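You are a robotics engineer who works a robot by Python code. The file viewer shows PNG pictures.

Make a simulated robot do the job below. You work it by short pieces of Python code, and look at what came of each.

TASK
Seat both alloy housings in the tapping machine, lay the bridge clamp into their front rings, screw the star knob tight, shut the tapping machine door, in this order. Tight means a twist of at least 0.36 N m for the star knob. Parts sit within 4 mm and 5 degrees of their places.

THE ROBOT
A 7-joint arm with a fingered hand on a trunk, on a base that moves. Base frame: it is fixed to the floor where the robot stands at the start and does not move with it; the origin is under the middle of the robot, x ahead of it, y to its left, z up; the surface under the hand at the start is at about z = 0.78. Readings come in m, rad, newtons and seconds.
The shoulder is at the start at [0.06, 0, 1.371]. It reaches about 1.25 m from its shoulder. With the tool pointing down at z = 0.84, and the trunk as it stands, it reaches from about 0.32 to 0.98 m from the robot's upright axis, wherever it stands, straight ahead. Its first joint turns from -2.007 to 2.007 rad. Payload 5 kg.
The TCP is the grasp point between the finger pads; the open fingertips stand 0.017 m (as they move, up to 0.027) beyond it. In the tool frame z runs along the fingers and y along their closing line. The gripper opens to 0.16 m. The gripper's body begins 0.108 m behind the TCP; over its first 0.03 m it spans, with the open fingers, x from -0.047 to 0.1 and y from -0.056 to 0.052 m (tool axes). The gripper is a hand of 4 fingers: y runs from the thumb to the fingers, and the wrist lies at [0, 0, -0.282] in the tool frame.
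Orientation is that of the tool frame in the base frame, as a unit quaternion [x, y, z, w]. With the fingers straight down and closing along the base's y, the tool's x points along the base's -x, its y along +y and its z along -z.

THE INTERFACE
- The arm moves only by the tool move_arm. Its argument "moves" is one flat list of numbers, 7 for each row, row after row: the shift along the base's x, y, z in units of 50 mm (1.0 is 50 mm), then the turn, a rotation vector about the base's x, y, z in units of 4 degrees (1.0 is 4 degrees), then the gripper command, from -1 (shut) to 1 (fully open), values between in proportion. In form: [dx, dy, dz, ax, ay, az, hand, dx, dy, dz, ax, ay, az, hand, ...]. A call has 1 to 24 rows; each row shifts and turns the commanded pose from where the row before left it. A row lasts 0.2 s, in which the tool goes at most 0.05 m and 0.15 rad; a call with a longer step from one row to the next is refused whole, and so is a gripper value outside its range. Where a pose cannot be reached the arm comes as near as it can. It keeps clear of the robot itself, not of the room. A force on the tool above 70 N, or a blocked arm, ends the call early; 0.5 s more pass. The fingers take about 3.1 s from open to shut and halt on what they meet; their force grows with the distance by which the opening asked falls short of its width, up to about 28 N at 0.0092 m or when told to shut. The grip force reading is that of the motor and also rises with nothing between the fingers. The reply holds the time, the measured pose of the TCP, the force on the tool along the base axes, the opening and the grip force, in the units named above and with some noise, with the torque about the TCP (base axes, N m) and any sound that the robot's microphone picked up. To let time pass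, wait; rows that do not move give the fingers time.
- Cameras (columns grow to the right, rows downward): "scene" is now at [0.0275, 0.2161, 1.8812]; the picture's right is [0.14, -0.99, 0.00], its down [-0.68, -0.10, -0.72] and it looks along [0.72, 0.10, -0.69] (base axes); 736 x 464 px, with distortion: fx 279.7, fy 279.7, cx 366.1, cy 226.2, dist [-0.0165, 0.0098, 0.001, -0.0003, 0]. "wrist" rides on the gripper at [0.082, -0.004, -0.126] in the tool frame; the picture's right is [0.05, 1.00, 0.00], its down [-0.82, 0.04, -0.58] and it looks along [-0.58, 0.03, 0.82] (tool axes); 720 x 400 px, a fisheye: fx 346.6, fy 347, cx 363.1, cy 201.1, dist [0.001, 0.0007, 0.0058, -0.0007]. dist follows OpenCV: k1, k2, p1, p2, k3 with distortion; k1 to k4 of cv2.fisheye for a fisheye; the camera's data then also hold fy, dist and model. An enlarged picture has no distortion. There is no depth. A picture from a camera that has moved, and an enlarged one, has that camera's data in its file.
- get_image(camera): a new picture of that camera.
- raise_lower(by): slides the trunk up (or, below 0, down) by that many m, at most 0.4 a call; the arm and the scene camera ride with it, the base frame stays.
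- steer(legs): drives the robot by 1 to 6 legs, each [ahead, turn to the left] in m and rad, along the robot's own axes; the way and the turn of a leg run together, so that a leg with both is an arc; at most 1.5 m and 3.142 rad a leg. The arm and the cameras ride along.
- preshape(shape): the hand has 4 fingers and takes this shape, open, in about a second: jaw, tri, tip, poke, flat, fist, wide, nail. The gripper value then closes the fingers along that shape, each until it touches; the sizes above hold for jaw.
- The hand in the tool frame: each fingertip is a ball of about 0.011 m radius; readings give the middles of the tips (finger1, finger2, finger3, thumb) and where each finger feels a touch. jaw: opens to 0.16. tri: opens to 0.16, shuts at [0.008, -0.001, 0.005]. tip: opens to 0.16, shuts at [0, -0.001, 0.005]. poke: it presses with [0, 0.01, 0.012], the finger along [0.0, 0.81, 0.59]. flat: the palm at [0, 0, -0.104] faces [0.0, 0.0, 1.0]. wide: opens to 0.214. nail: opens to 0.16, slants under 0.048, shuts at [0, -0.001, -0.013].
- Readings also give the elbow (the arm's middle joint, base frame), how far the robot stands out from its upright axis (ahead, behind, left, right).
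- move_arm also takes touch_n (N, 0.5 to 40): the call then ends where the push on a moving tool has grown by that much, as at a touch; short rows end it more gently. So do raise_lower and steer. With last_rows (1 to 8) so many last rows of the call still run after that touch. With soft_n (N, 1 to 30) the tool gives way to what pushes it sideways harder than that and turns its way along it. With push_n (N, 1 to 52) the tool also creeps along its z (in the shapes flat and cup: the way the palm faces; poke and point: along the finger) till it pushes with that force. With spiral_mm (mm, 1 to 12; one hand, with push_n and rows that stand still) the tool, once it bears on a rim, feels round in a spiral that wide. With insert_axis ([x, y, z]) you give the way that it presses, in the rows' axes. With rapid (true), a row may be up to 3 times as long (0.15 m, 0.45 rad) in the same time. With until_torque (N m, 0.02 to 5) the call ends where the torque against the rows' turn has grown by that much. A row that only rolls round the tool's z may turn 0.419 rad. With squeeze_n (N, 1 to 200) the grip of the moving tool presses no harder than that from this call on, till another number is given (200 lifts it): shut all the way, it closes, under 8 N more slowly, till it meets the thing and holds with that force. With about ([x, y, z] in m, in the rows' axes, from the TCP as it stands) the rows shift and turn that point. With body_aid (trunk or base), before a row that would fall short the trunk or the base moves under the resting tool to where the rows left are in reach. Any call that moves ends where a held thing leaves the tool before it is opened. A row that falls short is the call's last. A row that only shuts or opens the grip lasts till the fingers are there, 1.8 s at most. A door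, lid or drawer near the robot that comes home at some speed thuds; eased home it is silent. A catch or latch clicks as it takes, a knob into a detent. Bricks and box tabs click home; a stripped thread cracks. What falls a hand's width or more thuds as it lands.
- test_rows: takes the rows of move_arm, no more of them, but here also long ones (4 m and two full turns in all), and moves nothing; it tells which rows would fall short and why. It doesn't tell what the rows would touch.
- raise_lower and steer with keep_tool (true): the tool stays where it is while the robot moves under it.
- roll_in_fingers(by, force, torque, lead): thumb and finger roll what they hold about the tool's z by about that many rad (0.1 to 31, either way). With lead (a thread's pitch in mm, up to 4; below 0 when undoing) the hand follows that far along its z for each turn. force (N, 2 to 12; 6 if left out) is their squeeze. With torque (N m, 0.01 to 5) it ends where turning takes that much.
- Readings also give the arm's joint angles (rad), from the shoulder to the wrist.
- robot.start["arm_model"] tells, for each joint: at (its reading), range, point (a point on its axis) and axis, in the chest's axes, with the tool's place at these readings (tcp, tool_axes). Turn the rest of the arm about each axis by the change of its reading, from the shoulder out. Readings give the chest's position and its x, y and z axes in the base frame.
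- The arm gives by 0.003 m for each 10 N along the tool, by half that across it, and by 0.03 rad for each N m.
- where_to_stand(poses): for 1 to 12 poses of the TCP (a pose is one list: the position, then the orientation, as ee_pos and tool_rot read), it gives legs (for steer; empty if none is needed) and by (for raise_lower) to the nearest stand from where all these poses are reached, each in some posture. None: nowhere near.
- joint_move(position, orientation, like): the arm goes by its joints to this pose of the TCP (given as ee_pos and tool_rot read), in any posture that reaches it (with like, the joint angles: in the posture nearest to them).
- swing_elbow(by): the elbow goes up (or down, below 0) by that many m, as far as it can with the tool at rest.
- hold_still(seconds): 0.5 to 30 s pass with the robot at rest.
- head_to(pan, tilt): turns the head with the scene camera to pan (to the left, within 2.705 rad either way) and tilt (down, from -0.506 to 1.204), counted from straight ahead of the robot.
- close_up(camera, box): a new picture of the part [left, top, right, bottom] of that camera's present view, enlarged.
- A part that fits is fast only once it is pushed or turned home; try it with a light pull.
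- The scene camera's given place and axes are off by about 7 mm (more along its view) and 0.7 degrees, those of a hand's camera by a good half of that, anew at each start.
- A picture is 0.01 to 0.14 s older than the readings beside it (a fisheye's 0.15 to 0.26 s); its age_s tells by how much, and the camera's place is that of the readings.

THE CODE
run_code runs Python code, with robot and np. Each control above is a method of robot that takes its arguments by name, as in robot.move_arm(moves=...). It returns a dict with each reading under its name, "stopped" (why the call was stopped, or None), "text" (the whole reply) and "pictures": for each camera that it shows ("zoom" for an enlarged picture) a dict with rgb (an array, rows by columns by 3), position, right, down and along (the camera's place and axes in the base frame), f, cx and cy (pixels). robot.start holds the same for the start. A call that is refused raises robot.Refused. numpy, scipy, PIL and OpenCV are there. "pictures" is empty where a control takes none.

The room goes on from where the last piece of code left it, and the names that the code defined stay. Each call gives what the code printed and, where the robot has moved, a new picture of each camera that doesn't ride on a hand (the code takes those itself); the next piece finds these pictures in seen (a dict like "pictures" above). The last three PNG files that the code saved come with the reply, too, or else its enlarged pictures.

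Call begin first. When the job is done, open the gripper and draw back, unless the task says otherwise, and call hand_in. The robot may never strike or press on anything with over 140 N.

Request:
begin()

```text
The code runs in /workdir/runs/start0.
clock: 0.0
ee_pos: [0.6233, 0.1375, 1.787]
tool_rot: [0.0, 1.0, 0.0, 0.0]
ft_force: [-0.1, -0.5, 0.1]
moment: [0.01, -0.03, 0.01]
opening: 0.16
gripper_force: 0.1
shape: jaw
fingertips: [[0.0296, 0.0904, 0.0074], [0.0009, 0.0899, 0.0079], [-0.0302, 0.0901, 0.0066], [-0.0002, -0.0921, 0.0039]]
joint angles: [-0.147, 0.278, 0.147, 0.871, -0.044, 1.995, -1.302]
elbow: [0.2376, 0.0319, 1.8386]
trunk travel left (down, up): [-0.726, 0.264]
robot x, y, heading: [-0.0014, 0.0009, 0.001]
stands out: [0.682, 0.31, 0.35, 0.35]
chest position: [0.0007, -0.0003, 1.3711]
chest axes: [[1.0, 0.0, -0.0001], [0.0, 1.0, -0.0001], [0.0001, 0.0001, 1.0]]
head pan, tilt: [0.143, 0.763]
at 0 s; pictures: scene
```

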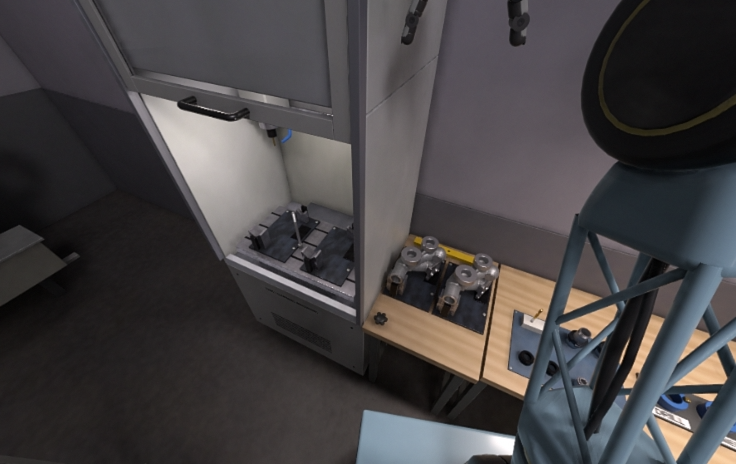

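```python
import numpy as np, cv2
from PIL import Image
print(robot.start.keys())
print(robot.start['arm_model'])
s=robot.start['pictures']['scene']
print({k:v for k,v in s.items() if k!='rgb'})
a=robot.close_up(camera='scene',box=[360,220,520,350])
Image.fromarray(a['pictures']['zoom']['rgb']).save('a.png')
print({k:v for k,v in a['pictures']['zoom'].items() if k!='rgb'}, a['pictures']['zoom']['rgb'].shape)
b=robot.close_up(camera='scene',box=[215,180,375,320])
Image.fromarray(b['pictures']['zoom']['rgb']).save('b.png')
c=robot.get_image(camera='wrist')
Image.fromarray(c['pictures']['wrist']['rgb']).save('c.png')
print({k:v for k,v in c['pictures']['wrist'].items() if k!='rgb'})
print(c['text'])
```

```text
dict_keys(['stopped', 'text', 'clock', 'ee_pos', 'tool_rot', 'ft_force', 'moment', 'opening', 'gripper_force', 'shape', 'fingertips', 'joint angles', 'elbow', 'trunk travel left (down, up)', 'robot x, y, heading', 'stands out', 'chest position', 'chest axes', 'head pan, tilt', 'pictures', 'arm_model'])
{'at': [-0.14608, 0.27803, 0.14626, 0.87144, -0.04381, 1.99456, -1.30219], 'range': [[-1.95477, 1.95477], [-0.31416, 2.70526], [-2.56563, 2.56563], [0.03491, 2.56563], [-2.86234, 2.86234], [-2.00713, 2.00713], [-3.00197, 3.00197]], 'point': [[0.0599, -0.0002, -0.0999], [0.0599, -0.0002, 0.0001], [0.1006, 0.0058, 0.1441], [0.2352, 0.0319, 0.4684], [0.3482, 0.061, 0.5684], [0.6235, 0.1368, 0.6972], [0.6235, 0.1369, 0.6272]], 'axis': [[0.0001, 0.0001, -1.0], [-0.1455, 0.9894, 0.0001], [0.2715, 0.0398, 0.9616], [-0.2826, 0.9584, 0.0401], [0.8788, 0.2419, 0.4113], [-0.2655, 0.9641, 0.0002], [0.0, 0.0002, -1.0]], 'slides': [False, False, False, False, False, False, False], 'tcp': [0.6236, 0.1369, 0.4155], 'tool_axes': [[-1.0, 0.0, 0.0], [0.0, 1.0, 0.0002], [0.0, 0.0002, -1.0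]]}
{'position': array([0.0275, 0.2161, 1.8812]), 'right': array([ 1.434e-01, -9.897e-01,  1.000e-04]), 'down': array([-0.6832, -0.0991, -0.7234]), 'along': array([ 0.716 ,  0.1037, -0.6904]), 'f': 279.7, 'cx': 366.1, 'cy': 226.2, 'fy': 279.7, 'dist': array([-0.0165,  0.0098,  0.001 , -0.0003,  0.    ]), 'model': 'radial', 'age_s': 0.105}
{'position': array([0.0275, 0.2161, 1.8812]), 'right': array([ 1.434e-01, -9.897e-01,  1.000e-04]), 'down': array([-0.6832, -0.0991, -0.7234]), 'along': array([ 0.716 ,  0.1037, -0.6904]), 'f': 986.6, 'cx': 105.7, 'cy': 22.2, 'age_s': 0.105} (461, 736, 3)
{'position': array([0.5427, 0.1331, 1.9125]), 'right': array([-5.260e-02,  9.987e-01,  7.000e-04]), 'down': array([0.8149, 0.0426, 0.5781]), 'along': array([ 0.5772,  0.031 , -0.816 ]), 'f': 346.6, 'cx': 363.1, 'cy': 201.1, 'fy': 347.0, 'dist': array([ 0.001 ,  0.0007,  0.0058, -0.0007]), 'model': 'fisheye', 'age_s': 0.186}
taken
at 0 s; pictures: a.png, b.png, c.png
```

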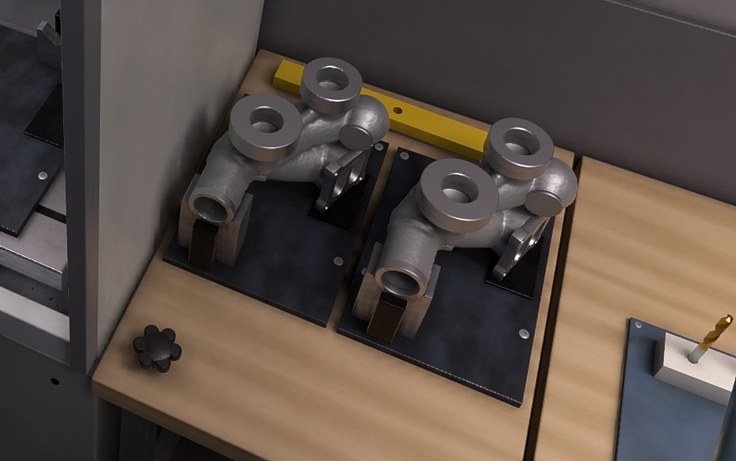

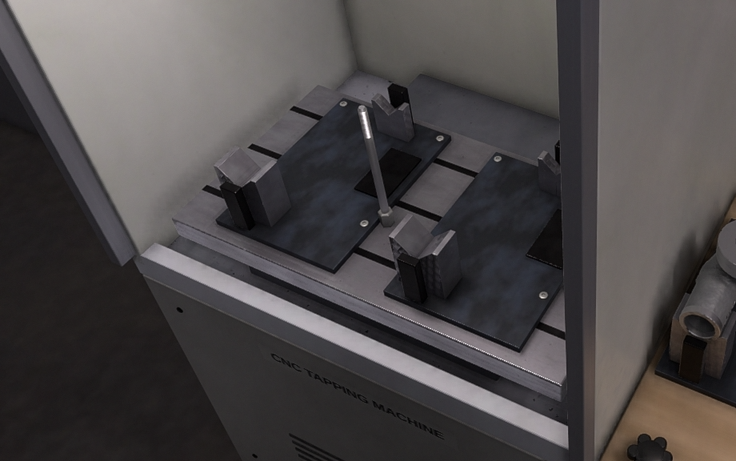

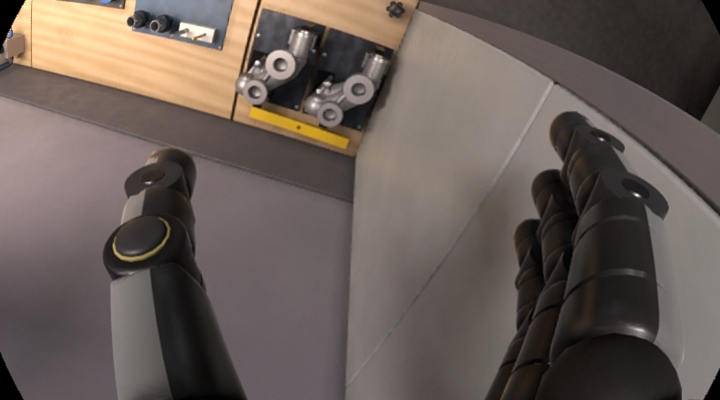

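```python
from scipy.spatial.transform import Rotation as R
np.set_printoptions(precision=4,suppress=True,linewidth=160)
def ray(c,u,v):
    f=c['f']; fy=c.get('fy',f)
    K=np.array([[f,0,c['cx']],[0,fy,c['cy']],[0,0,1.]])
    p=np.array([[[u,v]]],float)
    m=c.get('model')
    if m=='fisheye':
        xd=(u-c['cx'])/f; yd=(v-c['cy'])/fy; td=np.hypot(xd,yd); k=c['dist']; t=td
        for i in range(20): t=td/(1+k[0]*t**2+k[1]*t**4+k[2]*t**6+k[3]*t**8)
        d=np.array([xd/max(td,1e-9)*np.sin(t),yd/max(td,1e-9)*np.sin(t),np.cos(t)])
    elif m=='radial':
        q=cv2.undistortPoints(p,K,np.array(c['dist']))[0,0]; d=np.array([q[0],q[1],1])
    else:
        d=np.array([(u-c['cx'])/f,(v-c['cy'])/fy,1])
    w=d[0]*np.array(c['right'])+d[1]*np.array(c['down'])+d[2]*np.array(c['along'])
    return np.array(c['position']),w/np.linalg.norm(w)
def onz(c,u,v,z):
    o,d=ray(c,u,v); return o+d*(z-o[2])/d[2]
def onplane(c,u,v,p,n):
    o,d=ray(c,u,v); return o+d*np.dot(np.array(p)-o,n)/np.dot(d,n)
def proj(c,P):
    P=np.atleast_2d(P)-np.array(c['position'])
    x=P@np.array(c['right']);y=P@np.array(c['down']);z=P@np.array(c['along'])
    f=c['f']; fy=c.get('fy',f); m=c.get('model')
    if m=='fisheye':
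        r=np.hypot(x,y); t=np.arctan2(r,z);k=c['dist']
        td=t*(1+k[0]*t**2+k[1]*t**4+k[2]*t**6+k[3]*t**8)
        a=x/r*td;b=y/r*td
    elif m=='radial':
        a=x/z;b=y/z;k=c['dist'];r2=a*a+b*b;g=1+k[0]*r2+k[1]*r2**2+k[4]*r2**3
        a,b=a*g+2*k[2]*a*b+k[3]*(r2+2*a*a), b*g+k[2]*(r2+2*b*b)+2*k[3]*a*b
    else: a=x/z;b=y/z
    return np.stack([f*a+c['cx'],fy*b+c['cy']],1)
def tri(obs):
    A=np.zeros((3,3));bb=np.zeros(3);rs=[]
    for c,u,v in obs:
        o,d=ray(c,u,v);M=np.eye(3)-np.outer(d,d);A+=M;bb+=M@o;rs.append((o,M))
    p=np.linalg.solve(A,bb)
    return p,np.array([np.linalg.norm(M@(p-o)) for o,M in rs])
A0=a['pictures']['zoom'];B0=b['pictures']['zoom'];W0=c['pictures']['wrist'];S0=s
for n,(u,v) in dict(benchFL=(93,381),benchBL=(260,49),benchBR=(574,153),knob=(157,346)).items(): print(n,onz(A0,u,v,0.78))
for n,p,q in [('ring1f',(265,118),(358,89)),('ring1b',(332,76),(331,114)),('ring2f',(458,186),(281,63)),('ring2b',(521,139),(255,90)),('knob',(157,342),(395,9)),('hole',(398,110),(298,127))]:
    print(n,tri([(A0,*p),(W0,*q)]))
for n,(u,v) in dict(mfloorR=(363,375),mfloorL=(257,323)).items(): print(n,onz(S0,u,v,0.0))
Image.fromarray(S0['rgb']).resize((1472,928),Image.LANCZOS).save('a.png')
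```

```text
benchFL [0.5653 0.309  0.78  ]
benchBL [1.144  0.1327 0.78  ]
benchBR [ 0.9988 -0.315   0.78  ]
knob [0.62   0.2395 0.78  ]
ring1f (array([0.8252, 0.1363, 0.979 ]), array([0.0018, 0.0018]))
ring1b (array([0.9001, 0.0599, 0.9865]), array([0.0016, 0.0016]))
ring2f (array([ 0.7537, -0.0792,  0.981 ]), array([0.0003, 0.0003]))
ring2b (array([ 0.8306, -0.158 ,  0.9851]), array([0.0008, 0.0008]))
knob (array([0.6056, 0.2364, 0.8152]), array([0.0029, 0.0029]))
hole (array([ 1.0227, -0.0674,  0.8045]), array([0.0006, 0.0006]))
mfloorR [0.6396 0.3241 0.    ]
mfloorL [0.8728 1.1282 0.    ]
at 0 s; pictures: a.png
```

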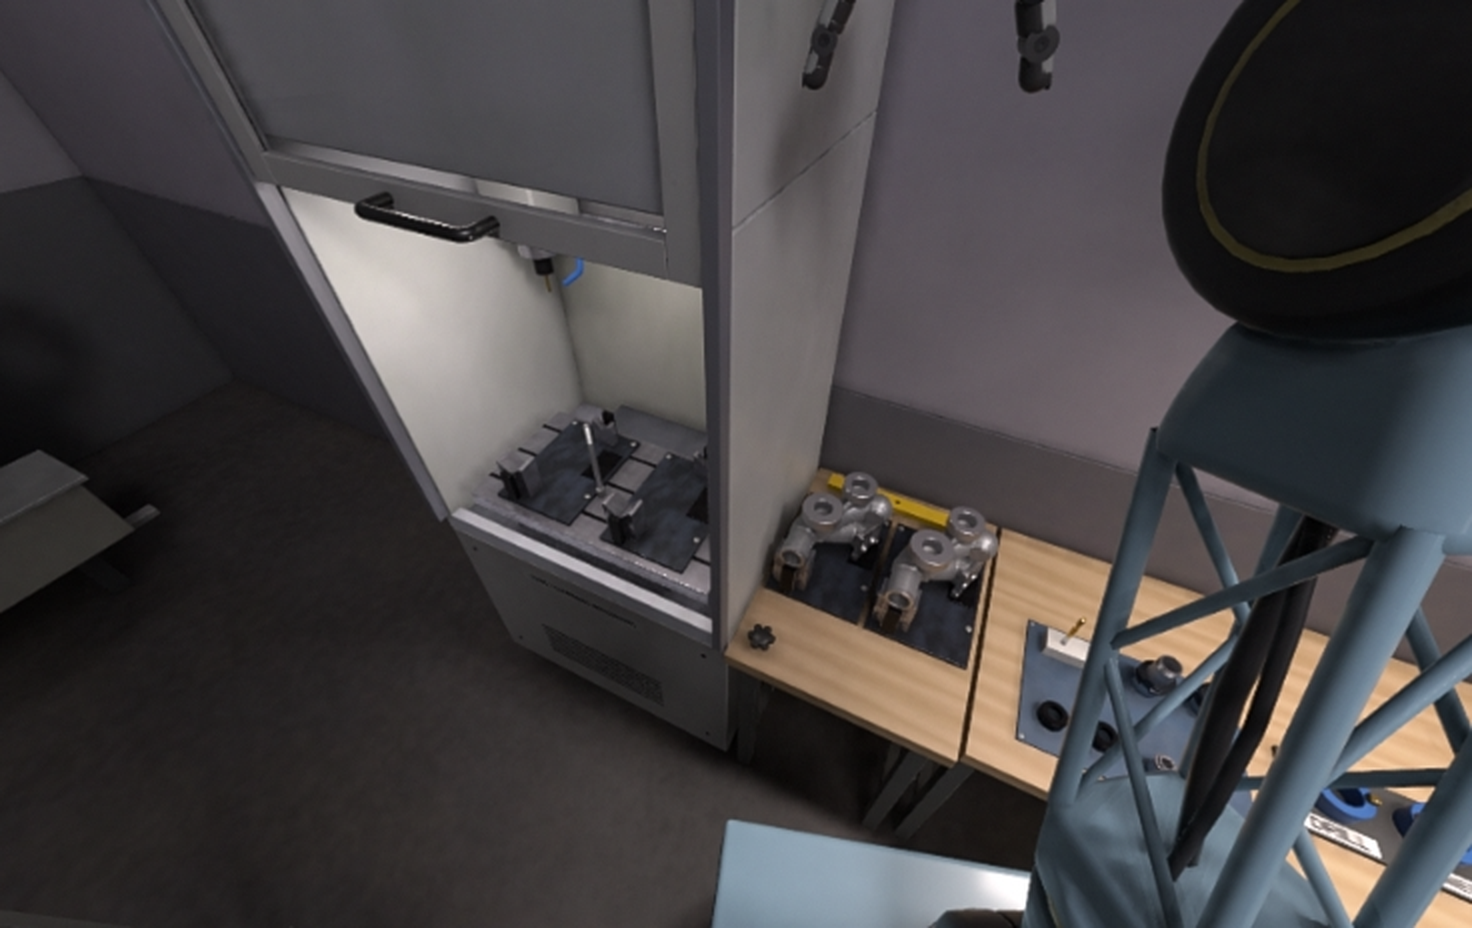

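```python
ims=[]
LOOK=[]
for pan,tilt in [(0.75,0.2),(1.3,0.8),(2.5,0.8),(-2.5,0.8),(-1.3,0.8),(0.7,0.8)]:
    r=robot.head_to(pan=pan,tilt=tilt)
    if 'scene' not in r['pictures']: r=robot.get_image(camera='scene')
    LOOK.append(r['pictures']['scene']);ims.append(r['pictures']['scene']['rgb'])
print(r['text'])
Image.fromarray(np.vstack([np.hstack(ims[0:2]),np.hstack(ims[2:4]),np.hstack(ims[4:6])])).save('a.png')
for l in LOOK: print(l['position'],l['along'])
```

```text
taken
[0.0141 0.2724 1.9356] [ 0.7164  0.6681 -0.2011]
[-0.0367  0.2866  1.8778] [ 0.1871  0.6708 -0.7176]
[-0.1291  0.2551  1.8781] [-0.5597  0.4176 -0.7158]
[-0.129   0.1517  1.8778] [-0.5577 -0.4169 -0.7177]
[-0.0368  0.1201  1.878 ] [ 0.1855 -0.6723 -0.7166]
[0.0062 0.259  1.8778] [ 0.5328  0.4479 -0.718 ]
at 13 s; pictures: scene, a.png
```

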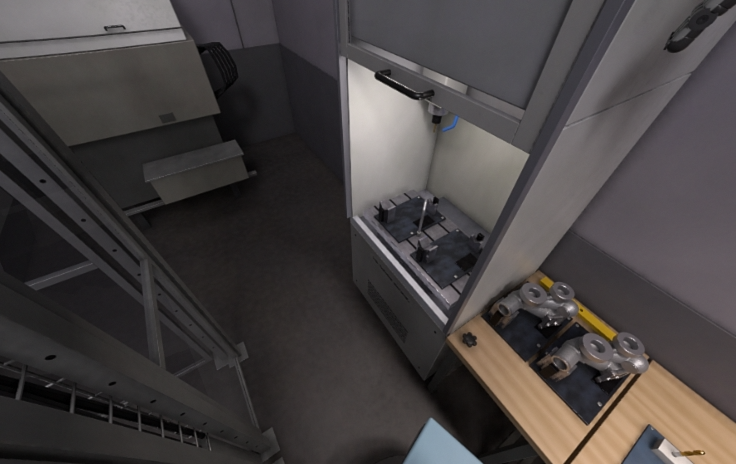

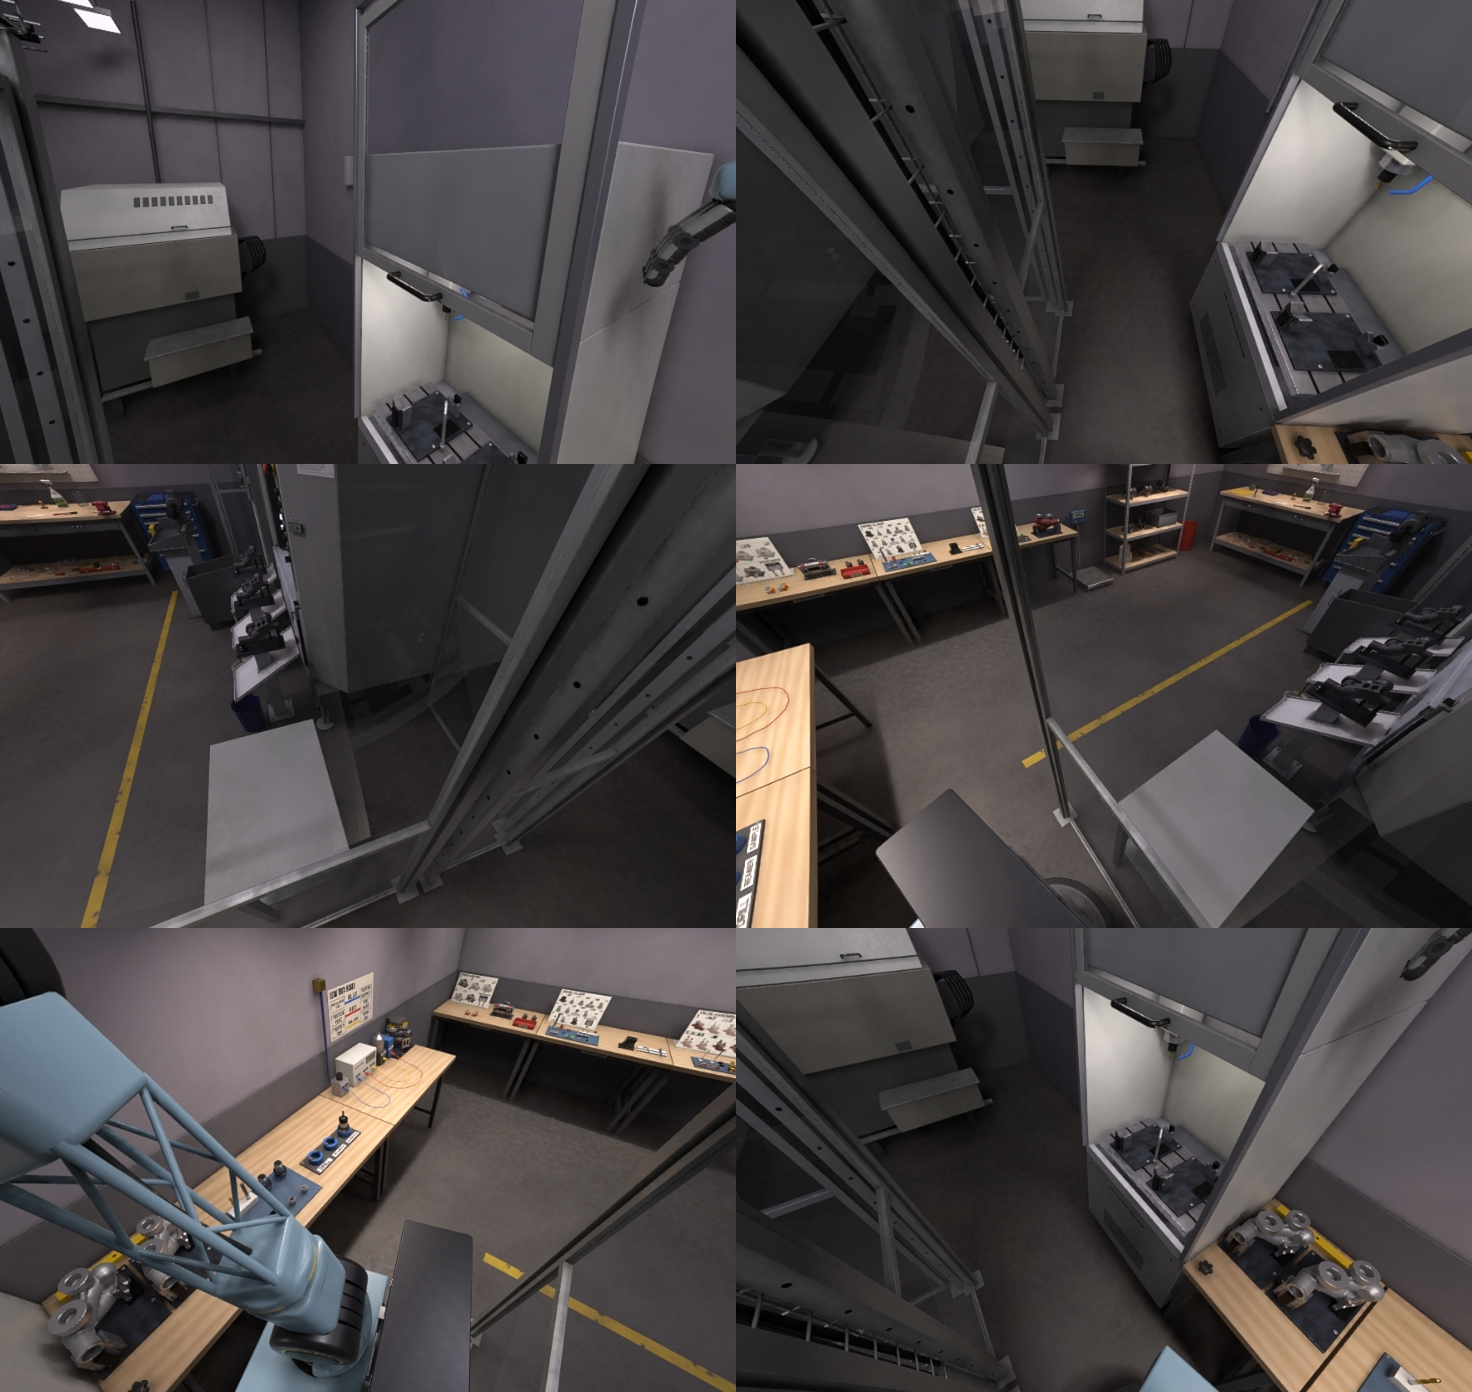

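```python
TH=-0.297
def Rz(t): return R.from_rotvec([0,0,t]).as_matrix()
def toM(p): return Rz(-TH)@np.array(p,float)
def toB(p): return Rz(TH)@np.array(p,float)
for n,c_,u,v in [('f1',LOOK[1],1064-736,310),('f2',LOOK[1],1054-736,392),('f3',LOOK[1],1048-736,433),('f2',LOOK[2],508,848-464),('f2b',LOOK[2],502,826-464),('f3',LOOK[2],430,883-464),('f4',LOOK[2],406,892-464),('f5',LOOK[3],1064-736,818-464),('f5',LOOK[4],478,1338-928),('fa',LOOK[5],240,352),('fb',LOOK[5],268,440),('mach',LOOK[5],427,381),('machL',LOOK[5],353,283),('machL',LOOK[1],1192-736,317),('machR',LOOK[1],1217-736,450),('far',LOOK[5],133,222)]:
    p=onz(c_,u,v,0); print(n,p,toM(p))
for n,c_,u,v in [('baseFL',S0,364,410),('baseFL',LOOK[5],430,418)]:
    print(ray(c_,u,v))
print(tri([(S0,364,410),(LOOK[5],430,418)]))
for z in (0.2,0.3,0.4,0.5): print(z,onz(S0,364,410,z),onz(S0,513,436,z))
print('handle L',[toM(onplane(S0,181,105,toB([u,0,0]),toB([1,0,0]))) for u in (0.42,0.45,0.5)])
print('handle R',[toM(onplane(S0,236,117,toB([u,0,0]),toB([1,0,0]))) for u in (0.42,0.45,0.5)])
for n,(u,v) in dict(doorbotL=(140,93),doorbotR=(351,144),sillL=(228,257),sillR=(356,317),postR=(362,326)).items(): print(n,toM(onplane(S0,u,v,toB([0.5,0,0]),toB([1,0,0]))))
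```

```text
f1 [-0.0408  1.3005  0.    ] [-0.4196  1.2317  0.    ]
f2 [-0.1921  0.7947  0.    ] [-0.4163  0.7037  0.    ]
f3 [-0.2543  0.6059  0.    ] [-0.4204  0.505   0.    ]
f2 [-0.0099  1.2418  0.    ] [-0.3729  1.1846  0.    ]
f2b [-0.1077  1.3227  0.    ] [-0.4901  1.2333  0.    ]
f3 [-0.1688  0.7335  0.    ] [-0.3761  0.652   0.    ]
f4 [-0.2189  0.5972  0.    ] [-0.384  0.507  0.   ]
f5 [-0.5147 -0.4454  0.    ] [-0.3618 -0.5765  0.    ]
f5 [-0.5606 -0.396   0.    ] [-0.4202 -0.5427  0.    ]
fa [-0.0053  1.3248  0.    ] [-0.3928  1.2653  0.    ]
fb [-0.1674  0.8031  0.    ] [-0.3951  0.719   0.    ]
mach [0.6326 0.2999 0.    ] [0.5172 0.4719 0.    ]
machL [0.8607 1.111  0.    ] [0.4979 1.3142 0.    ]
machL [0.8282 1.0014 0.    ] [0.4989 1.1999 0.    ]
machR [0.5958 0.2927 0.    ] [0.4841 0.4542 0.    ]
far [0.0114 3.1722 0.    ] [-0.9175  3.0367  0.    ]
(array([0.0275, 0.2161, 1.8812]), array([ 0.2208,  0.0381, -0.9746]))
(array([0.0062, 0.259 , 1.8778]), array([ 0.2446, -0.0373, -0.9689]))
(array([0.1561, 0.2378, 1.2981]), array([0.0036, 0.0036]))
0.2 [0.4084 0.2819 0.2   ] [ 0.4044 -0.4562  0.2   ]
0.3 [0.3857 0.278  0.3   ] [ 0.3819 -0.4162  0.3   ]
0.4 [0.3631 0.2741 0.4   ] [ 0.3595 -0.3762  0.4   ]
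0.5 [0.3404 0.2702 0.5   ] [ 0.3371 -0.3362  0.5   ]
handle L [array([0.42  , 0.954 , 1.6151]), array([0.45  , 1.0026, 1.5976]), array([0.5   , 1.0835, 1.5685])]
handle R [array([0.42  , 0.7677, 1.616 ]), array([0.45  , 0.804 , 1.5986]), array([0.5   , 0.8646, 1.5696])]
doorbotL [0.5    1.2645 1.578 ]
doorbotR [0.5    0.5074 1.5668]
sillL [0.5    1.2537 0.776 ]
sillR [0.5    0.5171 0.7418]
postR [0.5    0.4884 0.6829]
at 13 s; pictures: none, as the robot has not moved
```

```python
ims=[];DN=[]
for pan,tilt in [(0.0,1.2),(1.57,1.2),(2.7,1.2),(-1.57,1.2)]:
    r=robot.head_to(pan=pan,tilt=tilt)
    if 'scene' not in r['pictures']: r=robot.get_image(camera='scene')
    DN.append(r['pictures']['scene']);ims.append(r['pictures']['scene']['rgb'])
im=np.vstack([np.hstack(ims[0:2]),np.hstack(ims[2:4])])
im=(255*(im/255.)**0.6).astype(np.uint8)
Image.fromarray(im).save('a.png')
for l in DN: print(l['position'],l['along'])
r=robot.head_to(pan=0.3,tilt=0.8)
print(r['text'])
```

```text
[-0.0008  0.2035  1.8485] [ 0.364   0.0006 -0.9314]
[-0.06    0.2622  1.8483] [-0.0006  0.3612 -0.9325]
[-0.1129  0.2286  1.8483] [-0.326   0.155  -0.9326]
[-0.0599  0.1446  1.8483] [-0.0004 -0.3609 -0.9326]
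clock: 24.4
ee_pos: [0.6233, 0.1375, 1.7869]
tool_rot: [0.0, 1.0, 0.0, 0.0]
ft_force: [-0.3, -0.6, -0.5]
moment: [0.0, -0.01, 0.0]
opening: 0.16
gripper_force: 0.0
shape: jaw
fingertips: [[0.0296, 0.0904, 0.0074], [0.0009, 0.0899, 0.0079], [-0.0302, 0.0901, 0.0066], [-0.0002, -0.0921, 0.0039]]
joint angles: [-0.147, 0.278, 0.147, 0.871, -0.044, 1.995, -1.302]
elbow: [0.2376, 0.0319, 1.8386]
trunk travel left (down, up): [-0.726, 0.264]
robot x, y, heading: [-0.0014, 0.0009, 0.001]
stands out: [0.682, 0.31, 0.35, 0.35]
chest position: [0.0007, -0.0003, 1.3711]
chest axes: [[1.0, 0.0, -0.0001], [0.0, 1.0, -0.0001], [0.0001, 0.0001, 1.0]]
head pan, tilt: [0.3, 0.799]
at 24 s; pictures: scene, a.png
```

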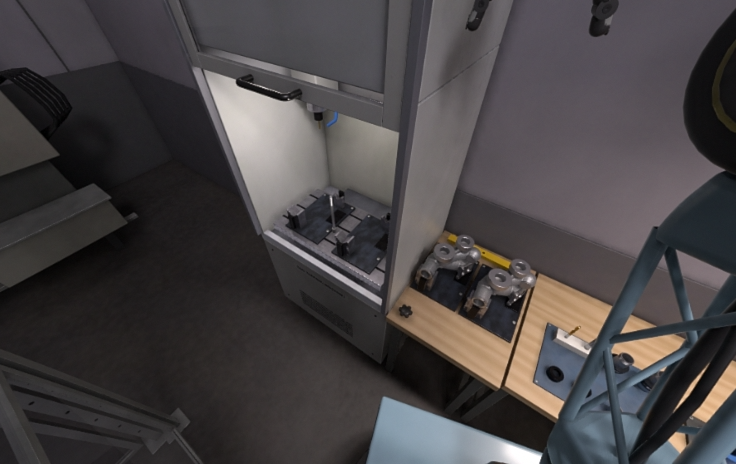

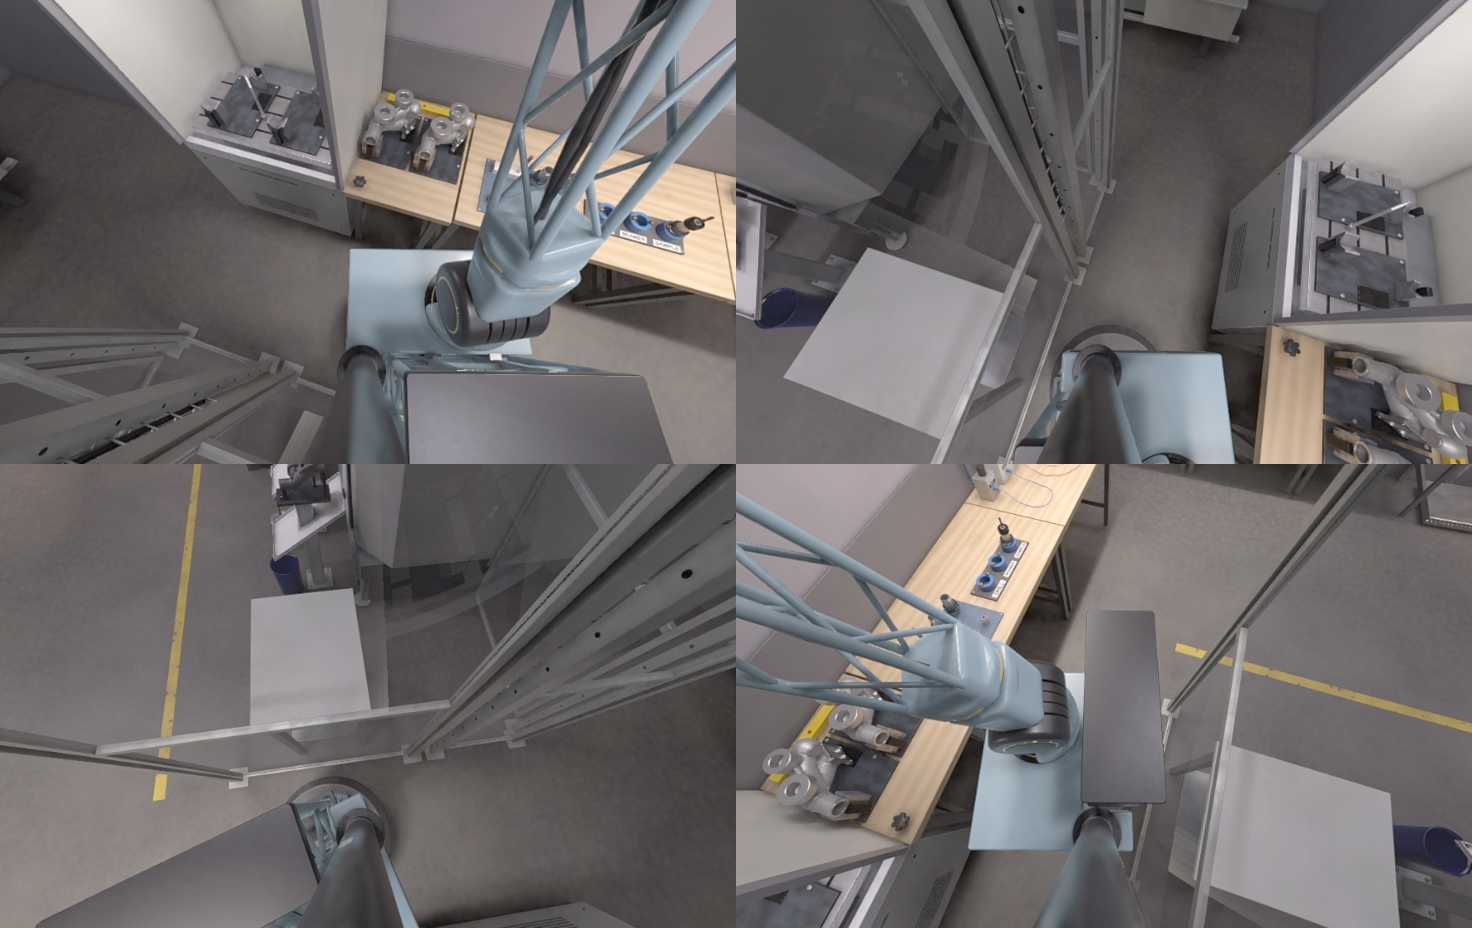

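```python
AM=robot.start['arm_model']
def fk(q,chest_p=np.zeros(3),chest_R=np.eye(3)):
    T=np.eye(4);pts=[];axs=[]
    for i in range(7):
        p=np.array(AM['point'][i]);ax=np.array(AM['axis'][i]);ax=ax/np.linalg.norm(ax)
        pts.append(T[:3,:3]@p+T[:3,3]);axs.append(T[:3,:3]@ax)
        Ri=R.from_rotvec(ax*(q[i]-AM['at'][i])).as_matrix()
        Ti=np.eye(4);Ti[:3,:3]=Ri;Ti[:3,3]=p-Ri@p
        T=T@Ti
    tcp=T[:3,:3]@np.array(AM['tcp'])+T[:3,3]; Rt=T[:3,:3]@np.array(AM['tool_axes']).T
    return chest_R@tcp+chest_p,chest_R@Rt,np.array(pts)@chest_R.T+chest_p,np.array(axs)@chest_R.T
ST=dict(r)
G=[1.0]
def upd(r):
    if 'ee_pos' in r: ST.update(r)
    return r
def Pm(): return toM(ST['ee_pos'])
def Rm(): return Rz(-TH)@R.from_quat(ST['tool_rot']).as_matrix()
RD=np.diag([-1.,1,-1])
def ori(yaw=0,pitch=0,roll=0):
    # room frame. pitch>0: fingers point forward (toward +u at yaw 0). degrees
    return Rz(np.radians(yaw))@R.from_rotvec([0,-np.radians(pitch),0]).as_matrix()@R.from_rotvec([np.radians(roll),0,0]).as_matrix()@RD
def basem():
    x,y,h=ST['robot x, y, heading'];p=toM([x,y,0]);return np.array([p[0],p[1],h-TH])
def show(r=None):
    Rr=Rm()@RD.T; e=R.from_matrix(Rr).as_euler('ZYX',degrees=True)
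    print('t',ST['clock'],'P',Pm(),'ypr',np.round([e[0],-e[1],e[2]],2),'F',toM(ST['ft_force']).round(1),'M',toM(ST['moment']).round(2),'open',ST['opening'],'gf',ST['gripper_force'])
    print('   q',ST['joint angles'],'elb',toM(ST['elbow']).round(3),'base',basem(),'chest z',ST['chest position'][2], 'STOP:',None if r is None else r.get('stopped'))
    if r is not None:
        known=['clock','ee_pos','tool_rot','ft_force','moment','opening','gripper_force','shape','fingertips','joint angles','elbow','trunk travel','robot x, y','stands out','chest ','head pan']
        for l in r['text'].split('\n'):
            if not any(l.startswith(k) for k in known): print('   >',l)
def mkrows(dp,dR,g,step=0.04,astep=0.12,n=None):
    dpb=toB(dp);rv=toB(R.from_matrix(dR).as_rotvec())
    if n is None: n=max(1,int(np.ceil(max(np.linalg.norm(dp)/step,np.linalg.norm(rv)/astep))))
    return [list(dpb/n/0.05)+list(rv/n/np.radians(4))+[g] for i in range(n)]
def runrows(rows,**kw):
    r=None
    for i in range(0,len(rows),24):
        r=upd(robot.move_arm(moves=[float(x) for row in rows[i:i+24] for x in row],**kw))
        if r.get('stopped'): break
    return r
def go(P=None,Rt=None,g=None,step=0.04,astep=0.12,quiet=False,**kw):
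    if g is not None: G[0]=g
    dp=np.zeros(3) if P is None else np.array(P)-Pm()
    dR=np.eye(3) if Rt is None else Rt@Rm().T
    r=runrows(mkrows(dp,dR,G[0],step,astep),**kw)
    if not quiet or r.get('stopped'): show(r)
    return r
def rel(dp,rv=(0,0,0),g=None,step=0.04,astep=0.12,quiet=False,**kw):
    if g is not None: G[0]=g
    r=runrows(mkrows(np.array(dp,float),R.from_rotvec(np.radians(rv)).as_matrix(),G[0],step,astep),**kw)
    if not quiet or r.get('stopped'): show(r)
    return r
def test(P,Rt):
    rows=mkrows(np.array(P)-Pm(),Rt@Rm().T,G[0],0.1,0.3)
    r=robot.test_rows(moves=[float(x) for row in rows for x in row]);print(r['text']);return r
def camM(c):
    d=dict(c)
    for k in ('position','right','down','along'): d[k]=toM(c[k])
    d['P']=Pm();d['R']=Rm();d['base']=basem();d['q']=list(ST['joint angles'])
    return d
def snap(cam='wrist'):
    c=camM(robot.get_image(camera=cam)['pictures'][cam]);c['cam']=cam;return c
def zoom(box,cam='wrist'):
    c=camM(robot.close_up(camera=cam,box=[int(x) for x in box])['pictures']['zoom']);c['cam']=cam;return c
def save(c,name='a.png',gam=1.0,sc=1):
    im=c['rgb'] if isinstance(c,dict) else c
    if gam!=1: im=(255*(im/255.)**gam).astype(np.uint8)
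    I=Image.fromarray(im)
    if sc!=1: I=I.resize((int(I.width*sc),int(I.height*sc)),Image.LANCZOS)
    I.save(name)
show()
t=test([0.55,0.2,1.25],ori());print(t.keys())
for p in [(243,777-464),(410,755-464),(510,741-464)]: print(toM(onz(DN[2],*p,0.02)))
print(toM(onz(DN[1],1016-736,440,0.02)),toM(onz(DN[1],1073-736,283,0.02)),toM(onz(DN[1],1106-736,190,0.02)))
```

```text
t 24.4 P [0.5558 0.3139 1.7869] ypr [17.02 -0.    0.  ] F [-0.1 -0.7 -0.5] M [ 0.   -0.01  0.  ] open 0.16 gf 0.0
   q [-0.147, 0.278, 0.147, 0.871, -0.044, 1.995, -1.302] elb [0.218 0.1   1.839] base [-0.0016  0.0005  0.298 ] chest z 1.3711 STOP: None
every row is in reach
fingertips at the last pose, as now bent (base frame): [[0.582, 0.125, 1.242], [0.611, 0.116, 1.242], [0.64, 0.107, 1.242], [0.558, -0.058, 1.245]]
dict_keys(['stopped', 'text', 'every row is in reach', 'fingertips at the last pose, as now bent (base frame)', 'pictures'])
[-0.4109 -0.5606  0.02  ]
[-0.3911  0.5031  0.02  ]
[-0.3825  1.1726  0.02  ]
[-0.4231 -0.4164  0.02  ] [-0.4068  0.476   0.02  ] [-0.3993  1.1925  0.02  ]
at 24 s; pictures: scene
```

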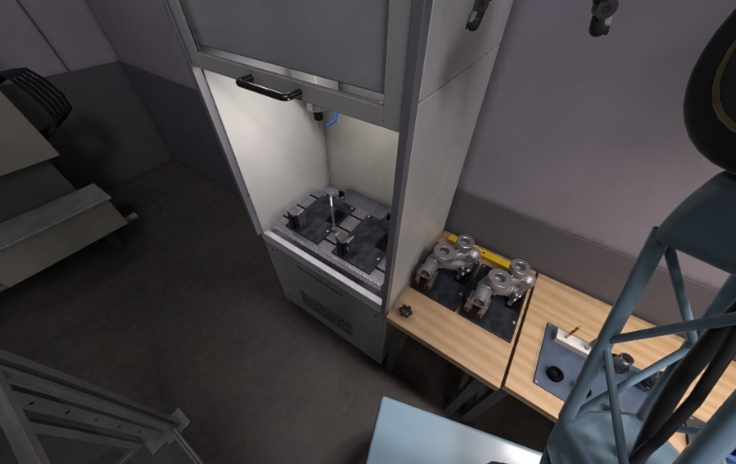

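```python
go([0.58,0.2,1.25],ori())
w1=snap();save(w1,'a.png',sc=2)
go([0.70,0.2,1.2],ori(0,-25))
w2=snap();save(w2,'b.png',sc=2)
```

```text
t 27.7 P [0.5817 0.1992 1.2507] ypr [ 0.11 -0.05  0.34] F [-0.4  0.1  1. ] M [-0.02 -0.04 -0.02] open 0.16 gf 0.1
   q [0.009, 0.326, 0.049, 2.037, -0.016, 0.778, -1.229] elb [0.25  0.076 1.829] base [-0.0016  0.0005  0.298 ] chest z 1.3712 STOP: None
   > joints allow a turn about the tool's z of: [5.236, -2.793]
t 29.0 P [0.6985 0.2001 1.1996] ypr [ -0.22 -25.03  -0.65] F [ 0.5  0.1 -0.4] M [-0.01 -0.04  0.05] open 0.16 gf 0.0
   q [0.093, 0.791, 0.056, 1.412, 0.059, 1.368, -1.346] elb [0.437 0.1   1.691] base [-0.0017  0.0004  0.298 ] chest z 1.3706 STOP: None
   > joints allow a turn about the tool's z of: [5.061, -2.443]
at 29 s; pictures: scene, a.png, b.png
```

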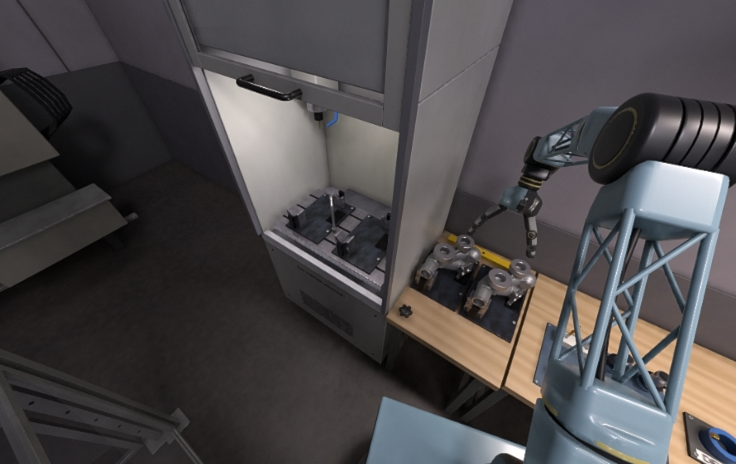

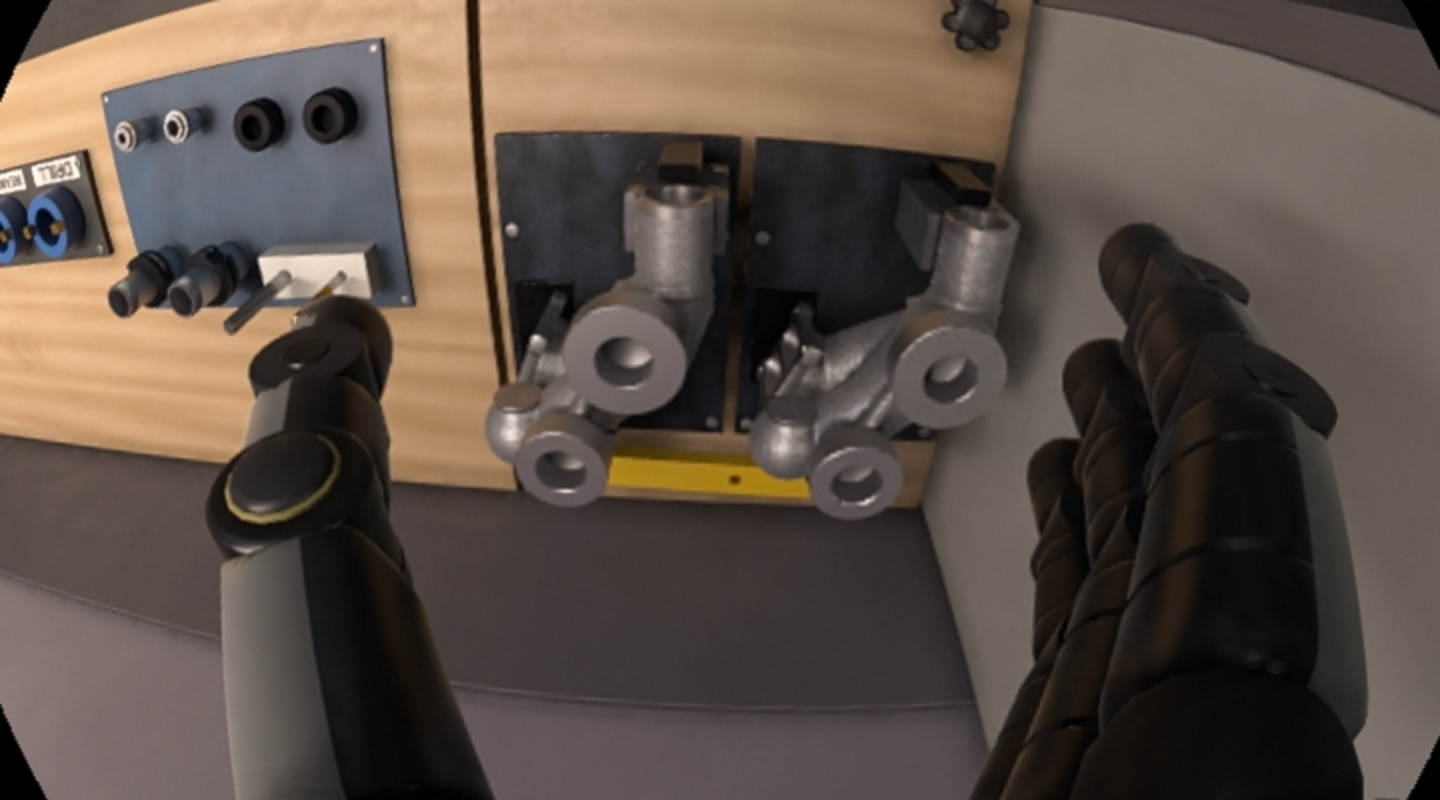

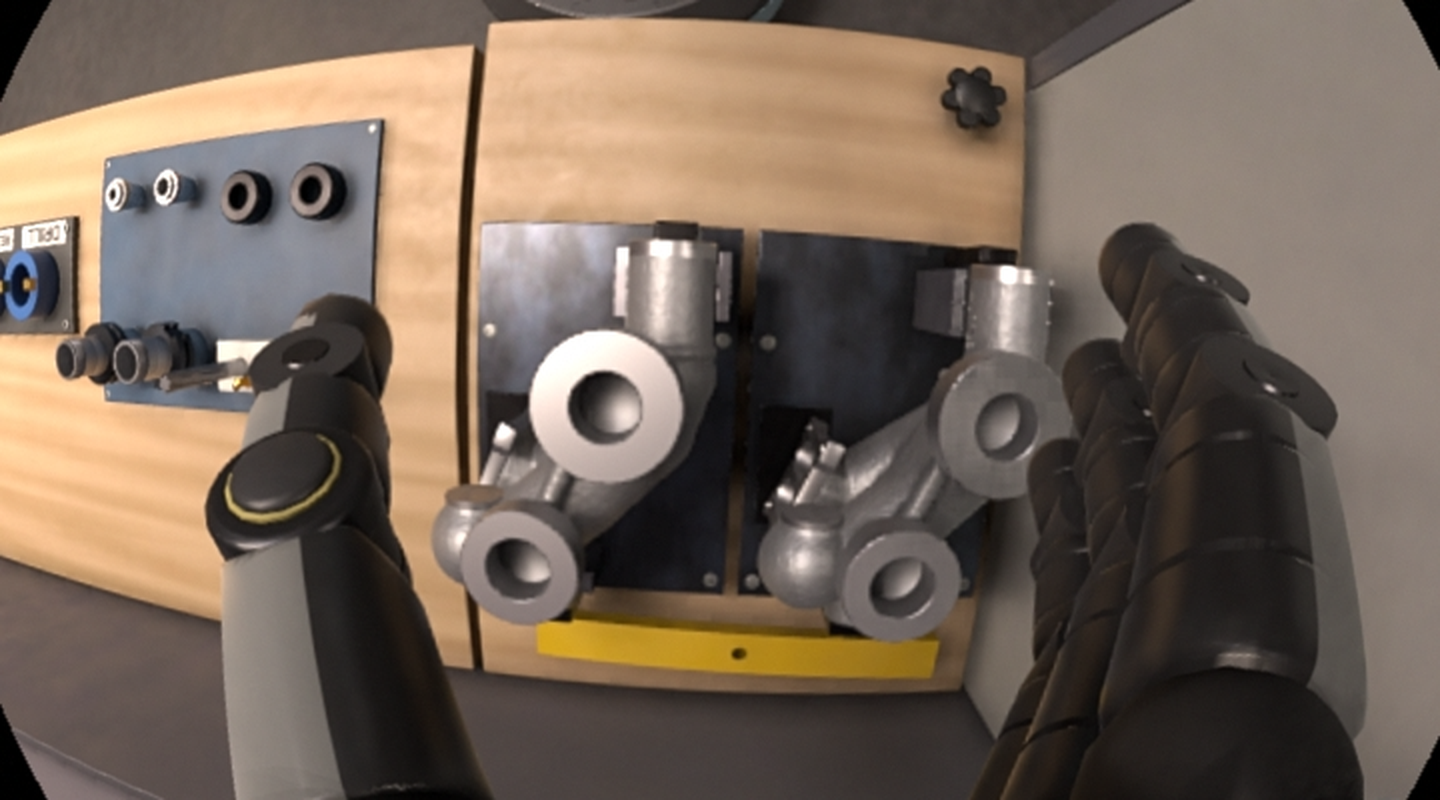

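```python
z2a=zoom([200,90,400,340]);z2b=zoom([350,100,550,350])
print({k:v for k,v in z2a.items() if k!='rgb'},z2a['rgb'].shape)
print({k:v for k,v in w2.items() if k!='rgb'})
save(z2a,'a.png',0.8,2);save(z2b,'b.png',0.8,2)
```

```text
{'position': array([0.6779, 0.1982, 1.3473]), 'right': array([-0.0517,  0.9986,  0.0126]), 'down': array([0.983 , 0.0486, 0.1771]), 'along': array([ 0.1762,  0.0215, -0.9841]), 'f': 878.7, 'cx': 547.8, 'cy': 315.9, 'age_s': 0.21, 'P': array([0.6985, 0.2001, 1.1996]), 'R': array([[-0.9061, -0.001 , -0.4231],
       [ 0.0034,  0.9999, -0.0097],
       [ 0.4231, -0.0102, -0.906 ]]), 'base': array([-0.0017,  0.0004,  0.298 ]), 'q': [0.093, 0.791, 0.056, 1.412, 0.059, 1.368, -1.346], 'cam': 'wrist'} (720, 720, 3)
{'position': array([0.6779, 0.1982, 1.3473]), 'right': array([-0.0517,  0.9986,  0.0126]), 'down': array([0.983 , 0.0486, 0.1771]), 'along': array([ 0.1762,  0.0215, -0.9841]), 'f': 346.6, 'cx': 363.1, 'cy': 201.1, 'fy': 347.0, 'dist': array([ 0.001 ,  0.0007,  0.0058, -0.0007]), 'model': 'fisheye', 'age_s': 0.21, 'P': array([0.6985, 0.2001, 1.1996]), 'R': array([[-0.9061, -0.001 , -0.4231],
       [ 0.0034,  0.9999, -0.0097],
       [ 0.4231, -0.0102, -0.906 ]]), 'base': array([-0.0017,  0.0004,  0.298 ]), 'q': [0.093, 0.791, 0.056, 1.412, 0.059, 1.368, -1.346], 'cam': 'wrist'}
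at 29 s; pictures: a.png, b.png
```

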